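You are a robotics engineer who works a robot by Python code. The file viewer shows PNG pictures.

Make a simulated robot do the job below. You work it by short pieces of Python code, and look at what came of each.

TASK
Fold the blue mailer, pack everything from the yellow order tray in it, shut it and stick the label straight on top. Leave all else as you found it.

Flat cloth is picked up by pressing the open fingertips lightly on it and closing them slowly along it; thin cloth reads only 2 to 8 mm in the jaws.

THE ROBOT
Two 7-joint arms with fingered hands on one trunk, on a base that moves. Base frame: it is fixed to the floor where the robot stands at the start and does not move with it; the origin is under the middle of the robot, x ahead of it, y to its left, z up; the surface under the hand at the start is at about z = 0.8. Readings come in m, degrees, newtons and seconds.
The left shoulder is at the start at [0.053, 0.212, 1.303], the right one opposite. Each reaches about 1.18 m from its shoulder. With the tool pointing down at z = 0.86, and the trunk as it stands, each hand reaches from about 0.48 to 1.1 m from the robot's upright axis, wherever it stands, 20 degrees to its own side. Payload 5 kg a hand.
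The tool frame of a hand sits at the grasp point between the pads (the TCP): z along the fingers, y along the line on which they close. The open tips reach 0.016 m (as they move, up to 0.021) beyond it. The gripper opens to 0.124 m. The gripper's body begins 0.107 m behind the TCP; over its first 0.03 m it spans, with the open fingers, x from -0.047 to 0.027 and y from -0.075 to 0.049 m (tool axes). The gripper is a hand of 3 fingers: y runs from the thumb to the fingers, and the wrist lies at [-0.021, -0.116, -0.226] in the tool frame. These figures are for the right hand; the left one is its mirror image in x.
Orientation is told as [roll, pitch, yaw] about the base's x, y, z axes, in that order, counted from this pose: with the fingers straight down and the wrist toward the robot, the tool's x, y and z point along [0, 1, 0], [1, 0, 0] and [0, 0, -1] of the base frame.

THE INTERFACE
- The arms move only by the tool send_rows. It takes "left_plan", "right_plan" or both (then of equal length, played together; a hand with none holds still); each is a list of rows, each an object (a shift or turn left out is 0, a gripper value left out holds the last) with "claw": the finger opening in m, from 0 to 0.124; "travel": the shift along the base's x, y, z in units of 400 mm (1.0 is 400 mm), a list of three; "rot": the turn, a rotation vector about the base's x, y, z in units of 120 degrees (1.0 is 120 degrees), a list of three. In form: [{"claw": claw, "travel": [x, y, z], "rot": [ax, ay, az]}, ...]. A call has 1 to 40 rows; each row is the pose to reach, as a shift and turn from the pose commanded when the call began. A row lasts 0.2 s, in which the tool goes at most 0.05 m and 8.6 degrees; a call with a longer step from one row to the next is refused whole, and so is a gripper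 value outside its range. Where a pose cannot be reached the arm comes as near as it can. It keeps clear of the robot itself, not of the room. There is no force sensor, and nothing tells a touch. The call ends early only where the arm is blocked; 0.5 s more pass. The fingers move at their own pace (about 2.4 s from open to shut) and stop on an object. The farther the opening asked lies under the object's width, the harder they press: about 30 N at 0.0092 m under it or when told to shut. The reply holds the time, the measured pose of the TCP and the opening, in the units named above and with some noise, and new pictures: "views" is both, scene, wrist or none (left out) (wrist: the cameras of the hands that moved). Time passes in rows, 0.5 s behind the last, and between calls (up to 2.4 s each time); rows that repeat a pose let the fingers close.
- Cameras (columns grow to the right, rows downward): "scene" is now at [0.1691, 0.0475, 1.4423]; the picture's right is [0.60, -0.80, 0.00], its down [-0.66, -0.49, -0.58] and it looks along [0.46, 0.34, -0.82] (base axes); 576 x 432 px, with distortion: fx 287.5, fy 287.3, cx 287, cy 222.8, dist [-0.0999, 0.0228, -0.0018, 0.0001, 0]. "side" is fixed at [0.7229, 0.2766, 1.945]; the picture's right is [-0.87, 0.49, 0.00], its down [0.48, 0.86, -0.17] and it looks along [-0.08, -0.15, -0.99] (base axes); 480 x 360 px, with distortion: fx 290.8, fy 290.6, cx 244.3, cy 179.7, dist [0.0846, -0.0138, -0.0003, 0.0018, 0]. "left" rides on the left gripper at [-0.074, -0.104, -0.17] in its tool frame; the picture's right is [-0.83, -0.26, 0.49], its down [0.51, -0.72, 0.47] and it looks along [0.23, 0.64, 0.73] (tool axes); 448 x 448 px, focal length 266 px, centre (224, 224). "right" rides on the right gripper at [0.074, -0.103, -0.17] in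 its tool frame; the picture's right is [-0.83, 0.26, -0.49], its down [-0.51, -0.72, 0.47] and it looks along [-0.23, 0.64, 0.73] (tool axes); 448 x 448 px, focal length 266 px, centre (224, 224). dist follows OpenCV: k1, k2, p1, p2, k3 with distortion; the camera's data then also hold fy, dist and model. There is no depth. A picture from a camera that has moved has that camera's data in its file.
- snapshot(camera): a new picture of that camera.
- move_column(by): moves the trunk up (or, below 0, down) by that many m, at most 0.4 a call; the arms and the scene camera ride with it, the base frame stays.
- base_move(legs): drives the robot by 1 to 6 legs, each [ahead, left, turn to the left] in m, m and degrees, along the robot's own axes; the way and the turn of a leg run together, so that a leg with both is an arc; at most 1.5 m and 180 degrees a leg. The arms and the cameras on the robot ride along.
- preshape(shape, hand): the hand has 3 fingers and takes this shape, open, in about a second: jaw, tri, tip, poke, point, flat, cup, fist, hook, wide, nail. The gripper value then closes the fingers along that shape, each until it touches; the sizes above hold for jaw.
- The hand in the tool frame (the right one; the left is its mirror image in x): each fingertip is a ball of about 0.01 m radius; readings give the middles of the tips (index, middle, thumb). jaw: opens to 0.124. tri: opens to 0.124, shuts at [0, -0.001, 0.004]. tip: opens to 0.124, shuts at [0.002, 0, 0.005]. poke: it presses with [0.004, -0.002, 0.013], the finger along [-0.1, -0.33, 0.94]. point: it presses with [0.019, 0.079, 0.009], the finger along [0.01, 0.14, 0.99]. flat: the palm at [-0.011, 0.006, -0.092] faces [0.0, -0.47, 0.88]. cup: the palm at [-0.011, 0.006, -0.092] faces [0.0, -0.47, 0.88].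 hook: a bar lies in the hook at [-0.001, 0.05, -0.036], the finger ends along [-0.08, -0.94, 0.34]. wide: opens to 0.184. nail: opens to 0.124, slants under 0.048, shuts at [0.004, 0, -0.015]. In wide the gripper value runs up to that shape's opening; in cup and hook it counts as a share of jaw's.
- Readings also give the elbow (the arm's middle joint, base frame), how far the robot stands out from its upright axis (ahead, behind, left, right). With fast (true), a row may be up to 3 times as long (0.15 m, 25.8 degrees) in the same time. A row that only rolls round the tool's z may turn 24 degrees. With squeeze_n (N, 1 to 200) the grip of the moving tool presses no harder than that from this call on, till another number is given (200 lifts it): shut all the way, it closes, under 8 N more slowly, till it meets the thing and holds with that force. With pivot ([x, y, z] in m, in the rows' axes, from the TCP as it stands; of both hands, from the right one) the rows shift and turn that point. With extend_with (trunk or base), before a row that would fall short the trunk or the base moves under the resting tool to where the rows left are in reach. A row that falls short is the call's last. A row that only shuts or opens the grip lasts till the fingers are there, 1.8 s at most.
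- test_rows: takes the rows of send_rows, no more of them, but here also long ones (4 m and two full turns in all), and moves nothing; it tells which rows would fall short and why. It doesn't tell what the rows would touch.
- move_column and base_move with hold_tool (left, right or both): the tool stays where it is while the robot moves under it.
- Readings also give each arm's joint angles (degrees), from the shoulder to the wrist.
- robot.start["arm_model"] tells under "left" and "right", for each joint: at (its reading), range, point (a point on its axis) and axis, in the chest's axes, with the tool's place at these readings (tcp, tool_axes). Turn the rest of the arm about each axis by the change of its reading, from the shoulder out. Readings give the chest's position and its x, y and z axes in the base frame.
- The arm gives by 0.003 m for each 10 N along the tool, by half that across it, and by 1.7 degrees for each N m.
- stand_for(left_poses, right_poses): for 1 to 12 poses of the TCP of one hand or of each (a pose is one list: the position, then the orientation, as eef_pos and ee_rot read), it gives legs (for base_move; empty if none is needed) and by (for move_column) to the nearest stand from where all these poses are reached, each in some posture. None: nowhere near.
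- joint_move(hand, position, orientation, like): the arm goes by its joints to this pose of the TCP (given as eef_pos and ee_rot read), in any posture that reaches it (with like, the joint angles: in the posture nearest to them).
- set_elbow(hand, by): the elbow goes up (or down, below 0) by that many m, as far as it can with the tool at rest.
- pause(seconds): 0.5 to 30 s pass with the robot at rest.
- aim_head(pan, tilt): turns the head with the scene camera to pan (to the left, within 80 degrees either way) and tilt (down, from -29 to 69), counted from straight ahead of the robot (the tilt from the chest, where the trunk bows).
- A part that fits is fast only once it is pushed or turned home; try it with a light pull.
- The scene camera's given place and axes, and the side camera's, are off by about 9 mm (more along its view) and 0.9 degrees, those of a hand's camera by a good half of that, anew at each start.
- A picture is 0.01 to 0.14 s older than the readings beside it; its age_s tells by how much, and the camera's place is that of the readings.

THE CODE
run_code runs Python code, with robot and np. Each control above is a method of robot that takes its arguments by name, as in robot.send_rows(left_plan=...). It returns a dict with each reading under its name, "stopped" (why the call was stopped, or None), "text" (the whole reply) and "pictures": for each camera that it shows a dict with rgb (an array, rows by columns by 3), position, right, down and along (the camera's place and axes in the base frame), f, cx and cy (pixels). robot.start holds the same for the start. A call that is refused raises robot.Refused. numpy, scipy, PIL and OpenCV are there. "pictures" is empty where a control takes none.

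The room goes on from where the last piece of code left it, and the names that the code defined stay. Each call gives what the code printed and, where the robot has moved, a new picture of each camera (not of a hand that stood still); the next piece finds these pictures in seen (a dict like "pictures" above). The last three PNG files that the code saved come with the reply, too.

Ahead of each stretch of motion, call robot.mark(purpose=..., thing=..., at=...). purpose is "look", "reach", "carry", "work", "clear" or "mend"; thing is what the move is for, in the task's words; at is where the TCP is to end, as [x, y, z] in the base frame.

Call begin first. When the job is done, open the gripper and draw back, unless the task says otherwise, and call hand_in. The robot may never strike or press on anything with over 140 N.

Request:
begin()

```text
The code runs in /workdir/runs/start0.
t: 0.0
left_eef_pos: [0.4612, 0.5182, 0.971]
left_ee_rot: [-0.1, 0.0, 0.1]
left_gripper_width: 0.1237
left_shape: jaw
left_fingertips: [[-0.0094, 0.0704, 0.0034], [0.0157, 0.071, 0.0048], [-0.0001, -0.0724, 0.0021]]
left_joint angles: [-0.4, 43.1, 38.1, 130.4, 54.2, -84.9, 5.8]
left_elbow: [-0.0411, 0.5522, 0.9815]
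right_eef_pos: [0.5937, 0.086, 0.992]
right_ee_rot: [0.0, 0.0, 0.0]
right_gripper_width: 0.1239
right_shape: jaw
right_fingertips: [[0.0093, 0.0711, 0.0041], [-0.0154, 0.0717, 0.0052], [0.0, -0.0718, 0.0026]]
right_joint angles: [54.6, 5.4, -44.9, 121.2, 1.8, -115.1, 45.9]
right_elbow: [0.3414, -0.2332, 0.924]
trunk travel left (down, up): [-0.491, 0.072]
robot x, y, heading: [0.001, 0.0002, -0.2]
stands out: [0.69, 0.26, 0.645, 0.323]
chest position: [0.0346, -0.0002, 1.3102]
chest axes: [[0.9349, 0.0, -0.355], [0.0, 1.0, 0.0], [0.355, 0.0, 0.9349]]
head pan, tilt: [36.6, 54.8]
at 0 s; pictures: scene, right, left, side
```

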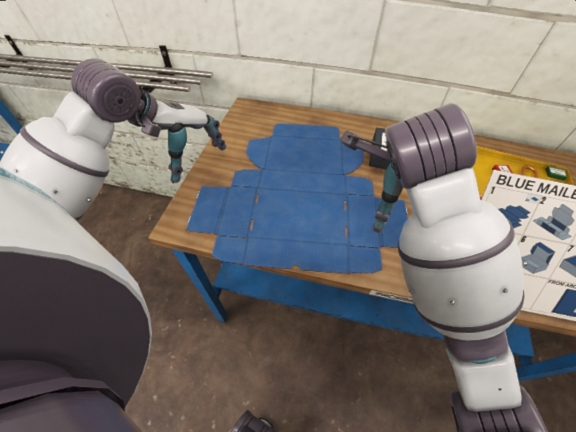

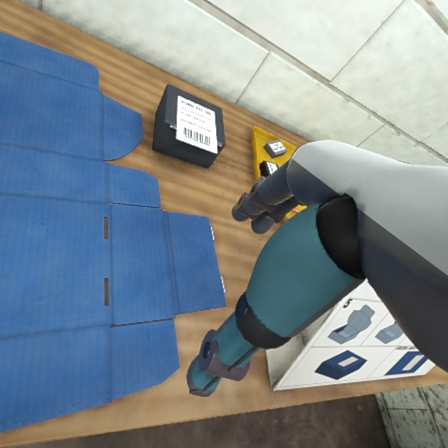

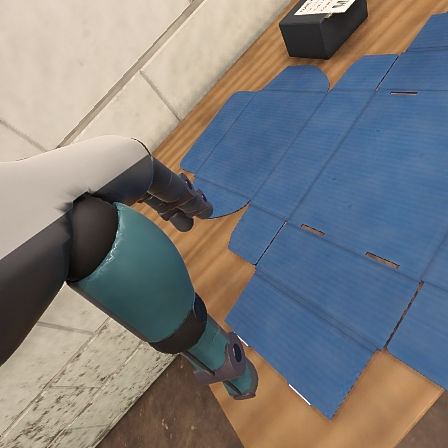

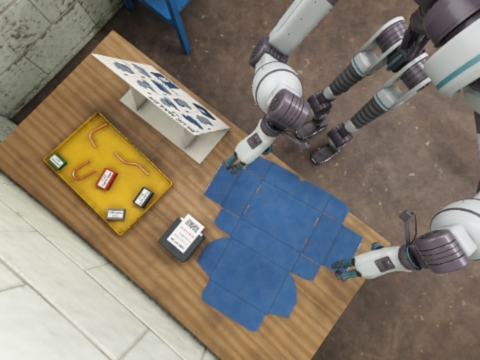

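```python
import cv2, json
from PIL import Image
S=robot.start
print(S.keys())
for k,v in S['pictures'].items():
    print(k,{kk:(vv if kk!='rgb' else vv.shape) for kk,vv in v.items()})
print(json.dumps(S['arm_model'],default=lambda o:o.tolist()))
def save(name,img,scale=1,box=None):
    if box is not None:
        img=img[box[1]:box[3],box[0]:box[2]]
    im=cv2.resize(img,None,fx=scale,fy=scale,interpolation=cv2.INTER_CUBIC)
    Image.fromarray(im).save(name)
P=S['pictures']
save('a.png',P['scene']['rgb'],2.5)
save('b.png',P['side']['rgb'],3)
save('c.png',P['right']['rgb'],2.5)
print([m for m in dir(robot) if not m.startswith('_')])
```

```text
dict_keys(['stopped', 'text', 't', 'left_eef_pos', 'left_ee_rot', 'left_gripper_width', 'left_shape', 'left_fingertips', 'left_joint angles', 'left_elbow', 'right_eef_pos', 'right_ee_rot', 'right_gripper_width', 'right_shape', 'right_fingertips', 'right_joint angles', 'right_elbow', 'trunk travel left (down, up)', 'robot x, y, heading', 'stands out', 'chest position', 'chest axes', 'head pan, tilt', 'pictures', 'arm_model'])
scene {'position': array([0.1691, 0.0475, 1.4423]), 'right': array([ 0.5955, -0.8033,  0.    ]), 'down': array([-0.6567, -0.4868, -0.5759]), 'along': array([ 0.4627,  0.343 , -0.8175]), 'f': 287.5, 'cx': 287.0, 'cy': 222.8, 'fy': 287.3, 'dist': array([-0.0999,  0.0228, -0.0018,  0.0001,  0.    ]), 'model': 'radial', 'age_s': 0.043, 'rgb': (432, 576, 3)}
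right {'position': array([0.4908, 0.1597, 1.1625]), 'right': array([ 0.2614, -0.8305,  0.492 ]), 'down': array([-0.7224, -0.5064, -0.471 ]), 'along': array([ 0.6402, -0.2322, -0.7322]), 'f': 266.0, 'cx': 224.0, 'cy': 224.0, 'age_s': 0.04, 'rgb': (448, 448, 3)}
left {'position': array([0.3576, 0.4457, 1.1413]), 'right': array([-0.2614, -0.8314, -0.4905]), 'down': array([-0.7226,  0.5055, -0.4716]), 'along': array([ 0.64  ,  0.2312, -0.7329]), 'f': 266.0, 'cx': 224.0, 'cy': 224.0, 'age_s': 0.039, 'rgb': (448, 448, 3)}
side {'position': array([0.7229, 0.2766, 1.945 ]), 'right': array([-0.8717,  0.4901,  0.    ]), 'down': array([ 0.4832,  0.8594, -0.167 ]), 'along': array([-0.0818, -0.1455, -0.986 ]), 'f': 290.8, 'cx': 244.3, 'cy': 179.7, 'fy': 290.6, 'dist': array([ 0.0846, -0.0138, -0.0003,  0.0018,  0.    ]), 'model': 'radial', 'age_s': 0.032, 'rgb': (360, 480, 3)}
{"left": {"at": [-0.4, 43.07, 38.13, 130.44, 54.25, -84.87, 5.76], "range": [[-66.0, 170.0], [-23.0, 147.0], [-147.0, 147.0], [2.0, 144.0], [-164.0, 164.0], [-115.0, 115.0], [-172.0, 172.0]], "point": [[0.02, 0.1279, 0.0], [0.02, 0.2117, 0.0], [0.0193, 0.3097, -0.1048], [0.0459, 0.5546, -0.3345], [0.1496, 0.5697, -0.233], [0.331, 0.5398, 0.0044], [0.3775, 0.5397, -0.025]], "axis": [[0.0, -1.0, 0.0], [1.0, 0.0, -0.0069], [0.005, -0.6829, 0.7305], [0.6137, -0.5746, -0.5414], [-0.6041, 0.0998, -0.7906], [-0.0539, -0.995, -0.0844], [-0.8459, 0.0006, 0.5333]], "slides": [false, false, false, false, false, false, false], "tcp": [0.5192, 0.5183, -0.1654], "tool_axes": [[0.0004, 1.0, -0.0005], [0.935, -0.0002, 0.3546], [0.3546, -0.0006, -0.935]]}, "right": {"at": [54.64, 5.45, -44.93, 121.18, 1.78, -115.14, 45.94], "range": [[-66.0, 170.0], [-23.0, 147.0], [-147.0, 147.0], [2.0, 144.0], [-164.0, 164.0], [-115.0, 115.0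], [-172.0, 172.0]], "point": [[0.02, -0.128, 0.0], [0.02, -0.2117, 0.0], [0.1365, -0.2254, -0.0827], [0.425, -0.2319, -0.2563], [0.4554, -0.1298, -0.1567], [0.4485, 0.0656, 0.0712], [0.495, 0.0655, 0.0419]], "axis": [[0.0, -1.0, 0.0], [-0.5788, 0.0, -0.8155], [0.8118, -0.095, -0.5762], [0.3539, -0.7048, 0.6148], [-0.023, 0.6506, 0.759], [0.3828, -0.6957, 0.6079], [0.8459, -0.0007, -0.5334]], "slides": [false, false, false, false, false, false, false], "tcp": [0.6367, 0.0868, -0.0986], "tool_axes": [[0.0007, 1.0, -0.0001], [0.9351, -0.0007, 0.3545], [0.3545, -0.0003, -0.9351]]}}
['Refused', 'start']
at 0 s; pictures: a.png, b.png, c.png
```

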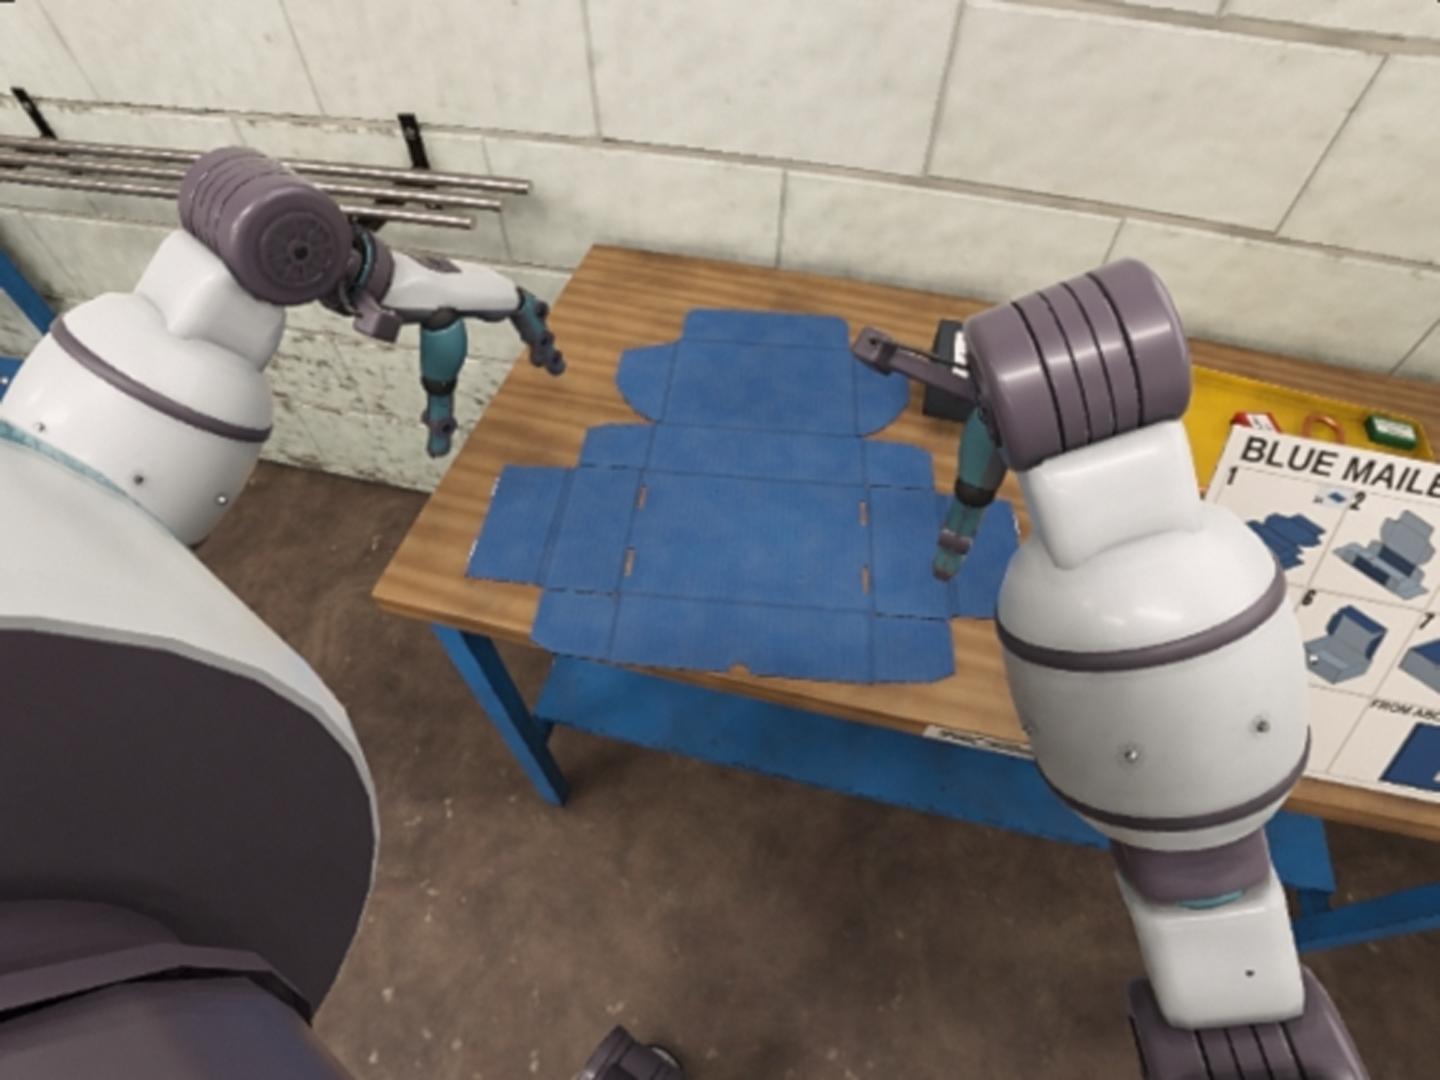

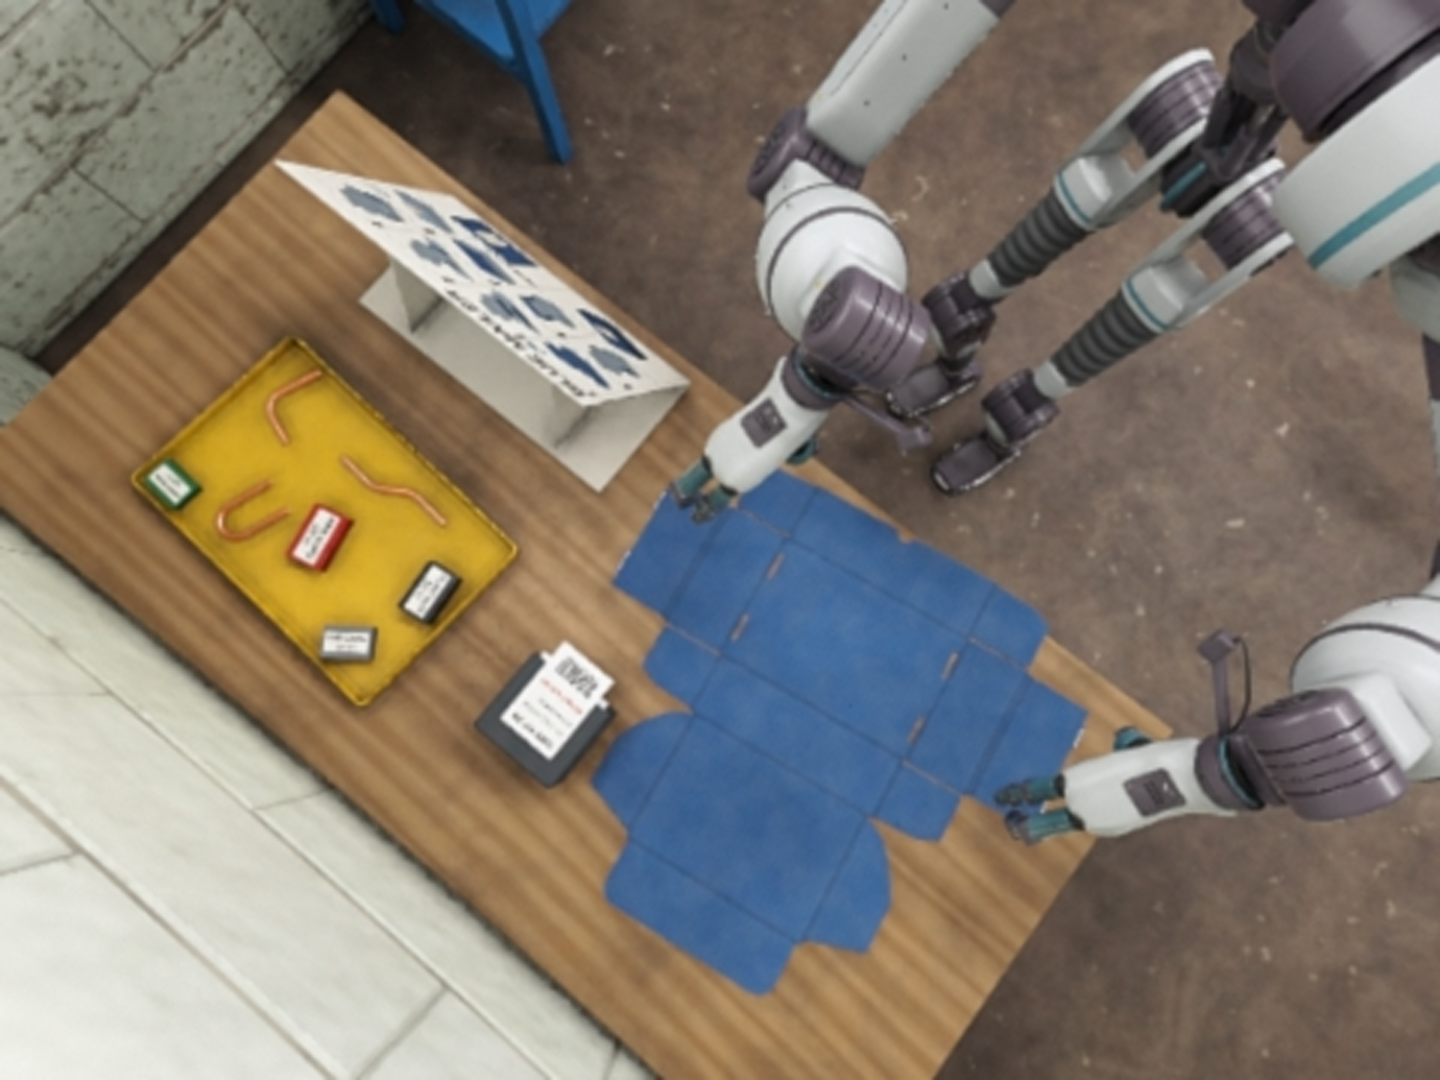

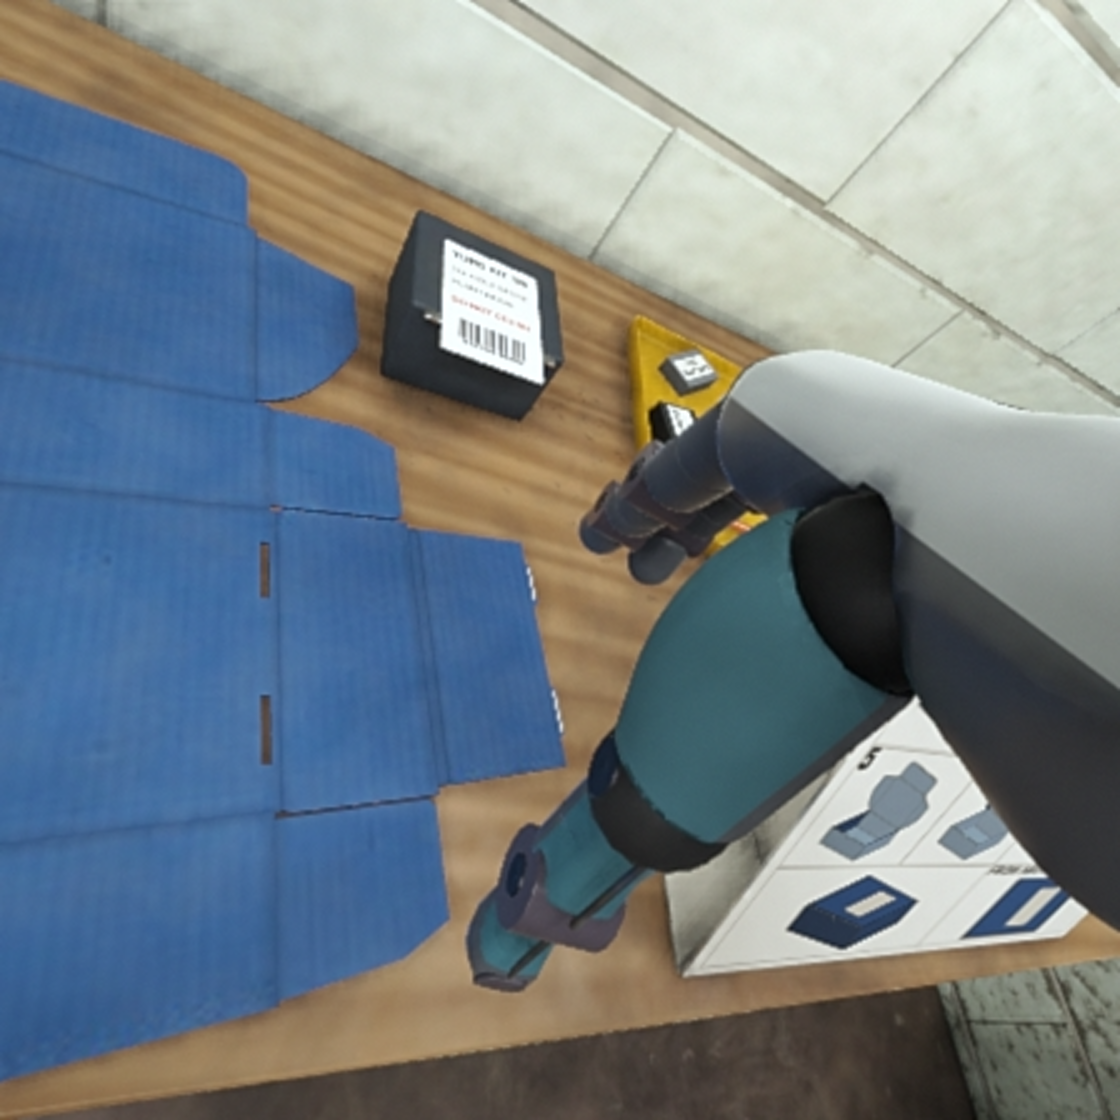

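```python
save('a.png',P['left']['rgb'],2.5)
def camK(c):
    return np.array([[c['f'],0,c['cx']],[0,c.get('fy',c['f']),c['cy']],[0,0,1.]]), np.array(c.get('dist',np.zeros(5)),float)
def camR(c): return np.array([c['right'],c['down'],c['along']],float)
def proj(c,X):
    X=np.atleast_2d(np.array(X,float)); R=camR(c)
    Y=(X-c['position'])@R.T
    K,d=camK(c)
    x=Y[:,0]/Y[:,2]; y=Y[:,1]/Y[:,2]; r2=x*x+y*y
    k=1+d[0]*r2+d[1]*r2*r2+d[4]*r2**3
    xd=x*k+2*d[2]*x*y+d[3]*(r2+2*x*x); yd=y*k+d[2]*(r2+2*y*y)+2*d[3]*x*y
    o=np.stack([K[0,0]*xd+K[0,2],K[1,1]*yd+K[1,2]],1)
    o[Y[:,2]<=0.01]=-1e4
    return o
def ray(c,uv):
    K,d=camK(c)
    p=cv2.undistortPoints(np.array(uv,float).reshape(-1,1,2),K,d).reshape(-1,2)
    v=np.c_[p,np.ones(len(p))]@camR(c)
    return v/np.linalg.norm(v,axis=1,keepdims=True)
def onz(c,uv,z=0.8):
    v=ray(c,uv); t=(z-c['position'][2])/v[:,2]
    return c['position']+v*t[:,None]
def tri(obs):
    A=np.zeros((3,3));b=np.zeros(3)
    for c,uv in obs:
        v=ray(c,uv)[0];M=np.eye(3)-np.outer(v,v);A+=M;b+=M@c['position']
    X=np.linalg.solve(A,b)
    return X,[float(np.linalg.norm(proj(c,X)[0]-np.array(uv))) for c,uv in obs]
def ortho(c,o,ex,ey,xr,yr,res=0.001):
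    # image: columns = +ex, rows = -ey
    xs=np.arange(xr[0],xr[1],res); ys=np.arange(yr[1],yr[0],-res)
    XX,YY=np.meshgrid(xs,ys)
    X=np.array(o)+XX.reshape(-1,1)*np.array(ex)+YY.reshape(-1,1)*np.array(ey)
    uv=proj(c,X).astype(np.float32).reshape(XX.shape+(2,))
    return cv2.remap(c['rgb'],uv[...,0],uv[...,1],cv2.INTER_CUBIC)
# base corners in four cameras
sc=np.array([[645,470],[868,484],[873,613],[616,593]])/2.5
sd=np.array([[904,761],[722,656],[792,538],[972,638]])/3
for i in range(4):
    print(tri([(P['scene'],sc[i]-.3),(P['side'],sd[i]-.33)]), onz(P['scene'],sc[i]-.3), onz(P['side'],sd[i]-.33))
print(tri([(P['scene'],sc[1]),(P['side'],sd[1]),(P['right'],np.array([277,508])/2.5)]))
print(tri([(P['scene'],sc[2]),(P['side'],sd[2]),(P['right'],np.array([280,815])/2.5)]))
```

```text
(array([0.58000845, 0.45981171, 0.80606971]), [0.159147999885924, 0.1325022862289695]) [[0.58374742 0.46418263 0.8       ]] [[0.57949701 0.46039664 0.8       ]]
(array([0.71612593, 0.23449632, 0.8096045 ]), [0.28160908663563855, 0.22993798965217788]) [[0.72410223 0.23811565 0.8       ]] [[0.71636992 0.23335534 0.8       ]]
(array([0.56170749, 0.14394691, 0.8157902 ]), [0.4172161975293388, 0.24364540538211196]) [[0.57198818 0.14540166 0.8       ]] [[0.55912214 0.14307481 0.8       ]]
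(array([0.42581492, 0.36987263, 0.81358717]), [0.03413526583491681, 0.028442201545407445]) [[0.43140662 0.37674765 0.8       ]] [[0.42219026 0.371075   0.8       ]]
(array([0.71720767, 0.23073676, 0.80871616]), [1.2670700963782415, 1.243422448659939, 6.411981111926597])
(array([0.56377467, 0.14163015, 0.81710035]), [0.9598758456905596, 1.4789953708693366, 7.312336549744353])
at 0 s; pictures: a.png
```

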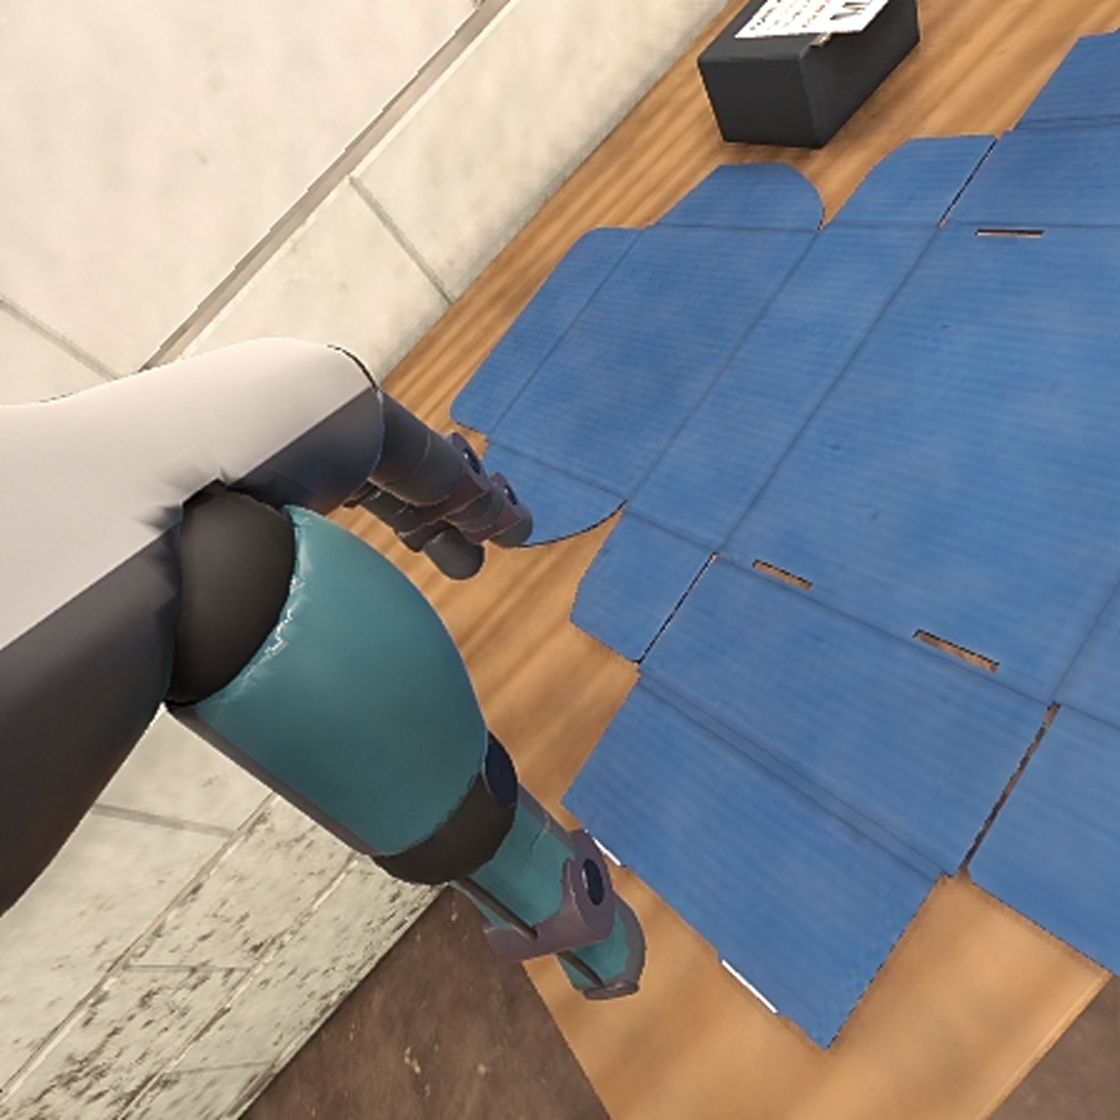

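```python
th=np.radians(30.4)
O=np.array([0.574,0.303,0.803])
EV=np.array([np.cos(th),np.sin(th),0]); EU=np.array([np.sin(th),-np.cos(th),0]); EZ=np.array([0,0,1.])
def grid(img,xr,yr,res,step=0.05,col=(255,255,0)):
    img=img.copy()
    for x in np.arange(np.ceil(xr[0]/step-1e-6)*step,xr[1],step):
        px=int(round((x-xr[0])/res))
        cv2.line(img,(px,0),(px,8),col,1); cv2.putText(img,'%d'%round(x*1000),(px+2,20),0,0.4,col,1)
        for y in np.arange(np.ceil(yr[0]/step-1e-6)*step,yr[1],step):
            py=int(round((yr[1]-y)/res)); cv2.drawMarker(img,(px,py),col,cv2.MARKER_CROSS,5,1)
    for y in np.arange(np.ceil(yr[0]/step-1e-6)*step,yr[1],step):
        py=int(round((yr[1]-y)/res)); cv2.putText(img,'%d'%round(y*1000),(2,py-2),0,0.4,col,1)
    return img
xr=(-0.4,0.4);yr=(-0.25,0.5)
for n,k in zip('abc',['side','left','right']):
    Image.fromarray(grid(ortho(P[k],O,EU,EV,xr,yr,0.0007),xr,yr,0.0007)).save(n+'.png')
```

```text
at 0 s; pictures: a.png, b.png, c.png
```

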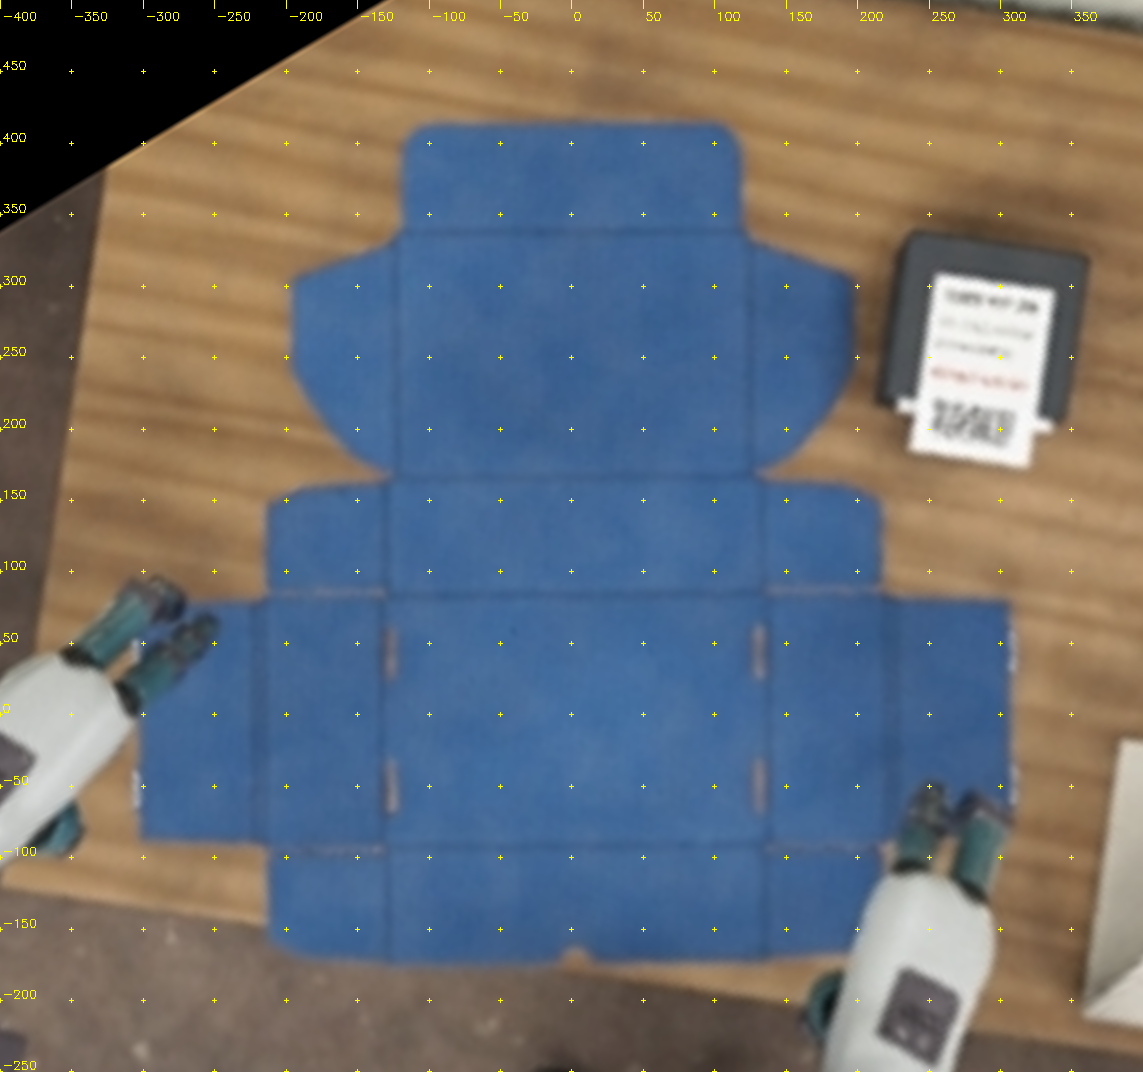

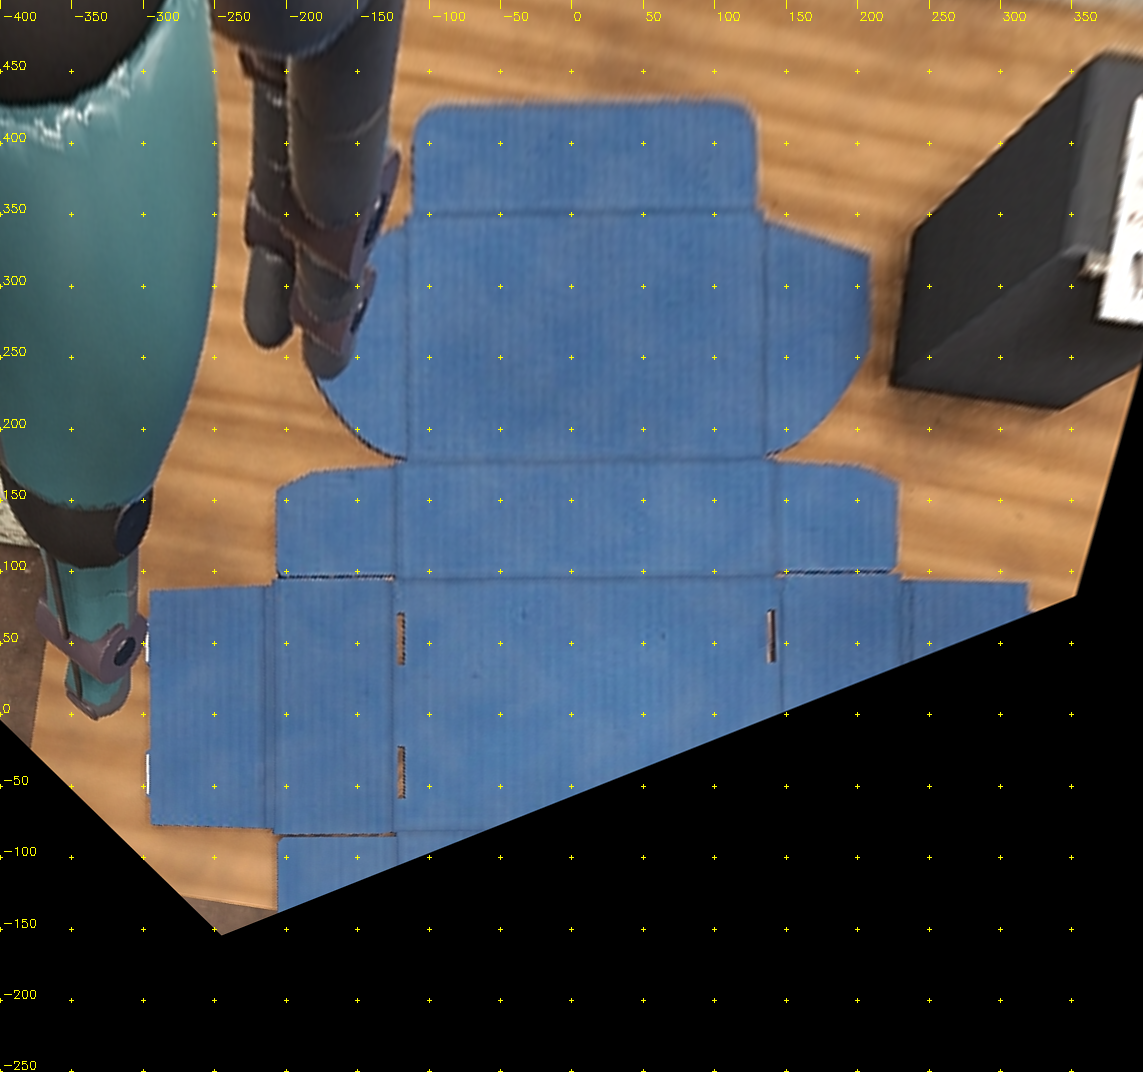

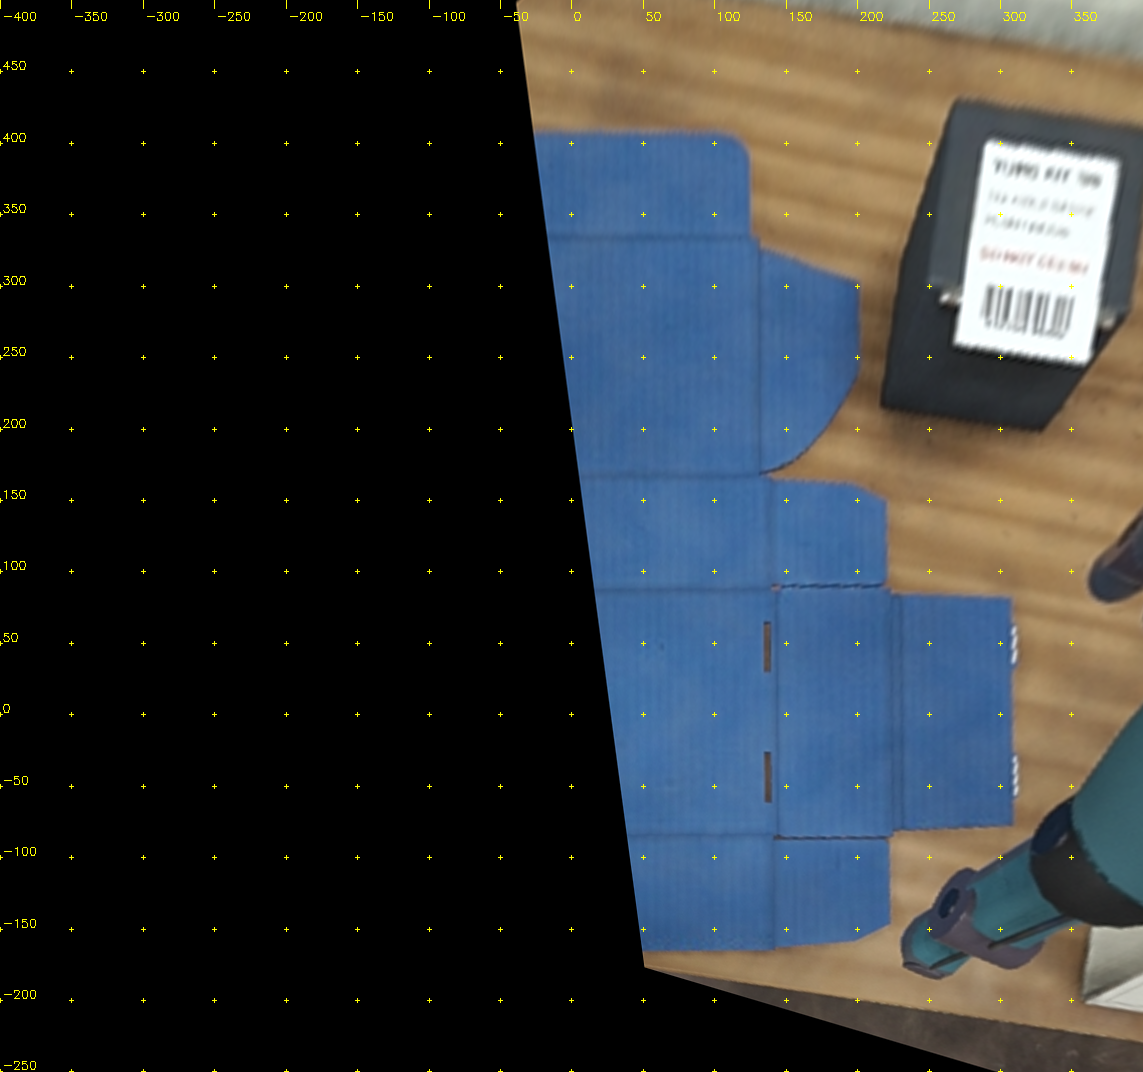

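```python
P0=P
robot.mark(purpose="reach",thing="blue mailer",at=[0.47,0.375,0.992])
r=robot.base_move(legs=[[0,0,30.4]])
print(r['text'])
P1=r['pictures']
robot.mark(purpose="look",thing="folding card of the blue mailer",at=list(r['right_eef_pos']))
r=robot.aim_head(pan=-48,tilt=30)
print(r['text'])
save('a.png',P1['scene']['rgb'],2)
save('b.png',r['pictures']['scene']['rgb'],2.5)
```

```text
t: 2.1
left_eef_pos: [0.1299, 0.6812, 0.9719]
left_ee_rot: [0.0, 0.0, 30.8]
left_gripper_width: 0.1238
left_shape: jaw
left_fingertips: [[-0.0094, 0.0704, 0.0034], [0.0157, 0.071, 0.0048], [-0.0001, -0.0724, 0.0021]]
left_joint angles: [-0.4, 43.1, 38.1, 130.4, 54.3, -84.9, 5.8]
left_elbow: [-0.3215, 0.4559, 0.981]
right_eef_pos: [0.4668, 0.3805, 0.9921]
right_ee_rot: [0.0, 0.1, 30.8]
right_gripper_width: 0.1237
right_shape: jaw
right_fingertips: [[0.0093, 0.0711, 0.0041], [-0.0154, 0.0717, 0.0052], [0.0, -0.0718, 0.0026]]
right_joint angles: [54.7, 5.5, -44.9, 121.2, 1.8, -115.2, 45.9]
right_elbow: [0.4093, -0.0223, 0.9169]
trunk travel left (down, up): [-0.491, 0.072]
robot x, y, heading: [-0.0007, -0.0018, 31.1]
stands out: [0.691, 0.26, 0.645, 0.324]
chest position: [0.0304, 0.0184, 1.3108]
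chest axes: [[0.8021, 0.48, -0.3553], [-0.5135, 0.8581, 0.0003], [0.3051, 0.1822, 0.9347]]
head pan, tilt: [36.6, 54.8]
t: 4.0
left_eef_pos: [0.1293, 0.6821, 0.9717]
left_ee_rot: [0.0, 0.0, 30.8]
left_gripper_width: 0.1238
left_shape: jaw
left_fingertips: [[-0.0094, 0.0704, 0.0034], [0.0157, 0.071, 0.0048], [-0.0001, -0.0724, 0.0021]]
left_joint angles: [-0.4, 43.1, 38.1, 130.4, 54.2, -84.9, 5.8]
left_elbow: [-0.3228, 0.4549, 0.9837]
right_eef_pos: [0.4662, 0.3811, 0.9923]
right_ee_rot: [0.0, 0.1, 30.8]
right_gripper_width: 0.1237
right_shape: jaw
right_fingertips: [[0.0093, 0.0711, 0.0041], [-0.0154, 0.0717, 0.0052], [0.0, -0.0718, 0.0026]]
right_joint angles: [54.6, 5.4, -44.9, 121.2, 1.8, -115.1, 45.9]
right_elbow: [0.4093, -0.0223, 0.9169]
trunk travel left (down, up): [-0.491, 0.072]
robot x, y, heading: [-0.0007, -0.0017, 31.1]
stands out: [0.69, 0.26, 0.645, 0.323]
chest position: [0.0297, 0.0187, 1.3104]
chest axes: [[0.8019, 0.4805, -0.355], [-0.514, 0.8578, 0.0], [0.3045, 0.1825, 0.9349]]
head pan, tilt: [-47.9, 30.0]
at 4 s; pictures: scene, right, left, side, a.png, b.png
```

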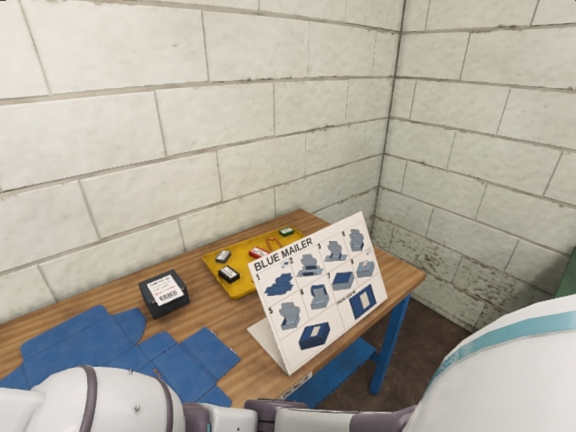

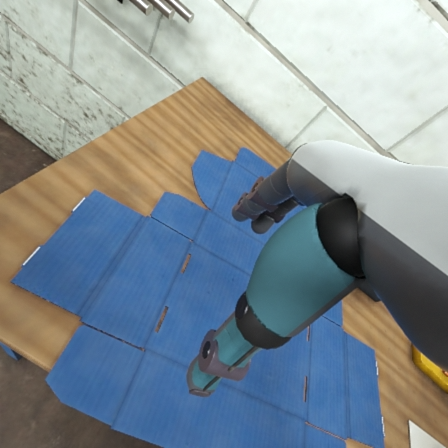

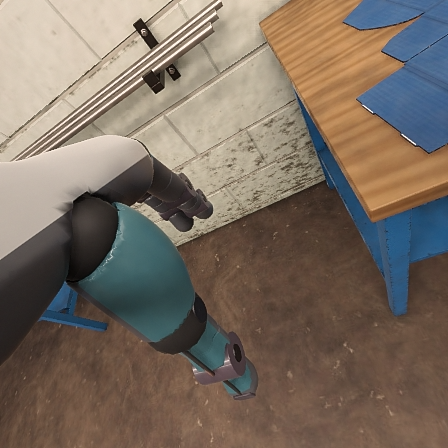

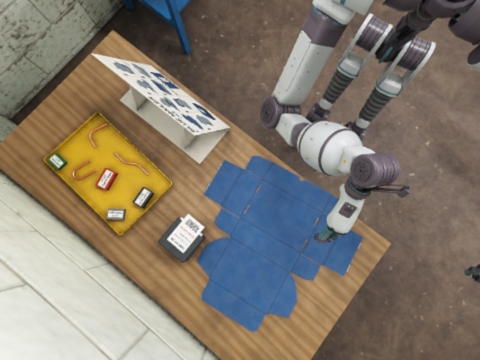

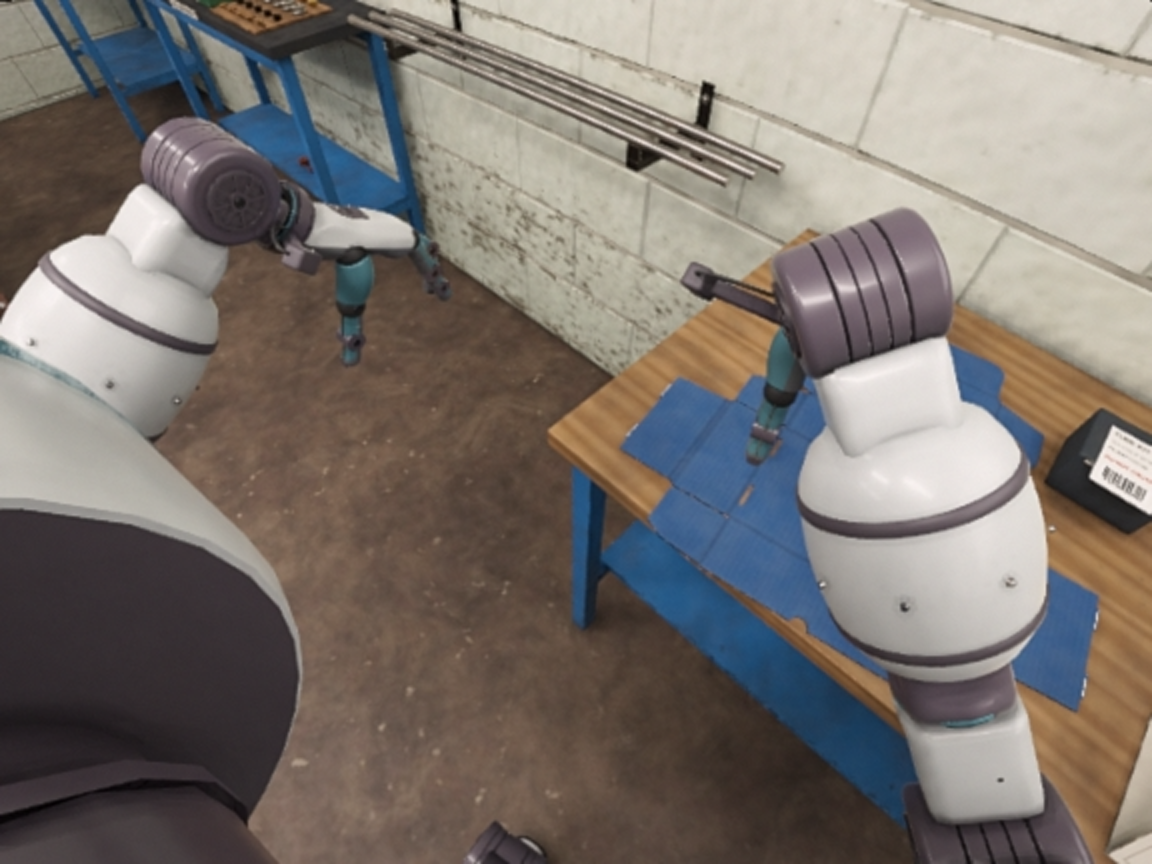

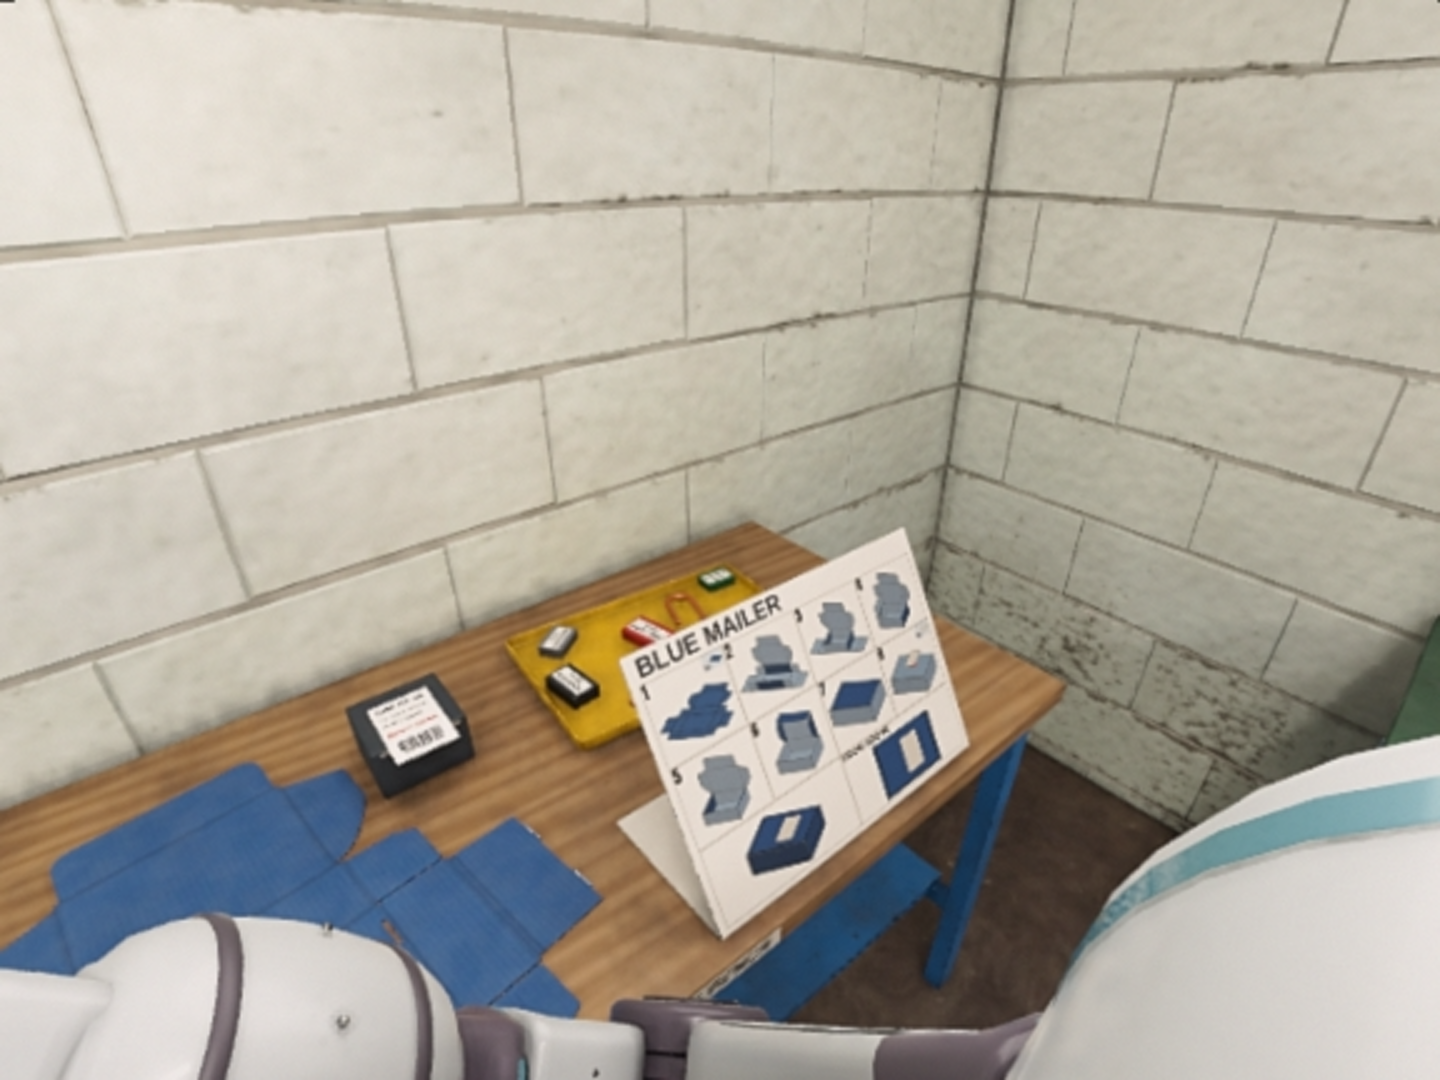

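```python
def snap(cam,n=1):
    rs=[robot.snapshot(camera=cam)['pictures'][cam] for i in range(n)]
    c=dict(rs[0]); c['rgb']=np.mean([q['rgb'].astype(float) for q in rs],0).round().astype(np.uint8)
    for k in ['position','right','down','along']: c[k]=np.mean([q[k] for q in rs],0)
    return c
P2={k:snap(k,6) for k in ['scene','side','left','right']}
src=(np.array([[620,659],[902,527],[970,745],[724,938]],np.float32)+0.5)/2.5-0.5
dst=np.array([[0,0],[1300,0],[1300,950],[0,950]],np.float32)
H=cv2.getPerspectiveTransform(src,dst)
im=cv2.warpPerspective(P2['scene']['rgb'],H,(1300,950),flags=cv2.INTER_LANCZOS4)
Image.fromarray(im).save('a.png')
save('b.png',P2['side']['rgb'],7,(30,40,230,270))
```

```text
at 4 s; pictures: a.png, b.png
```

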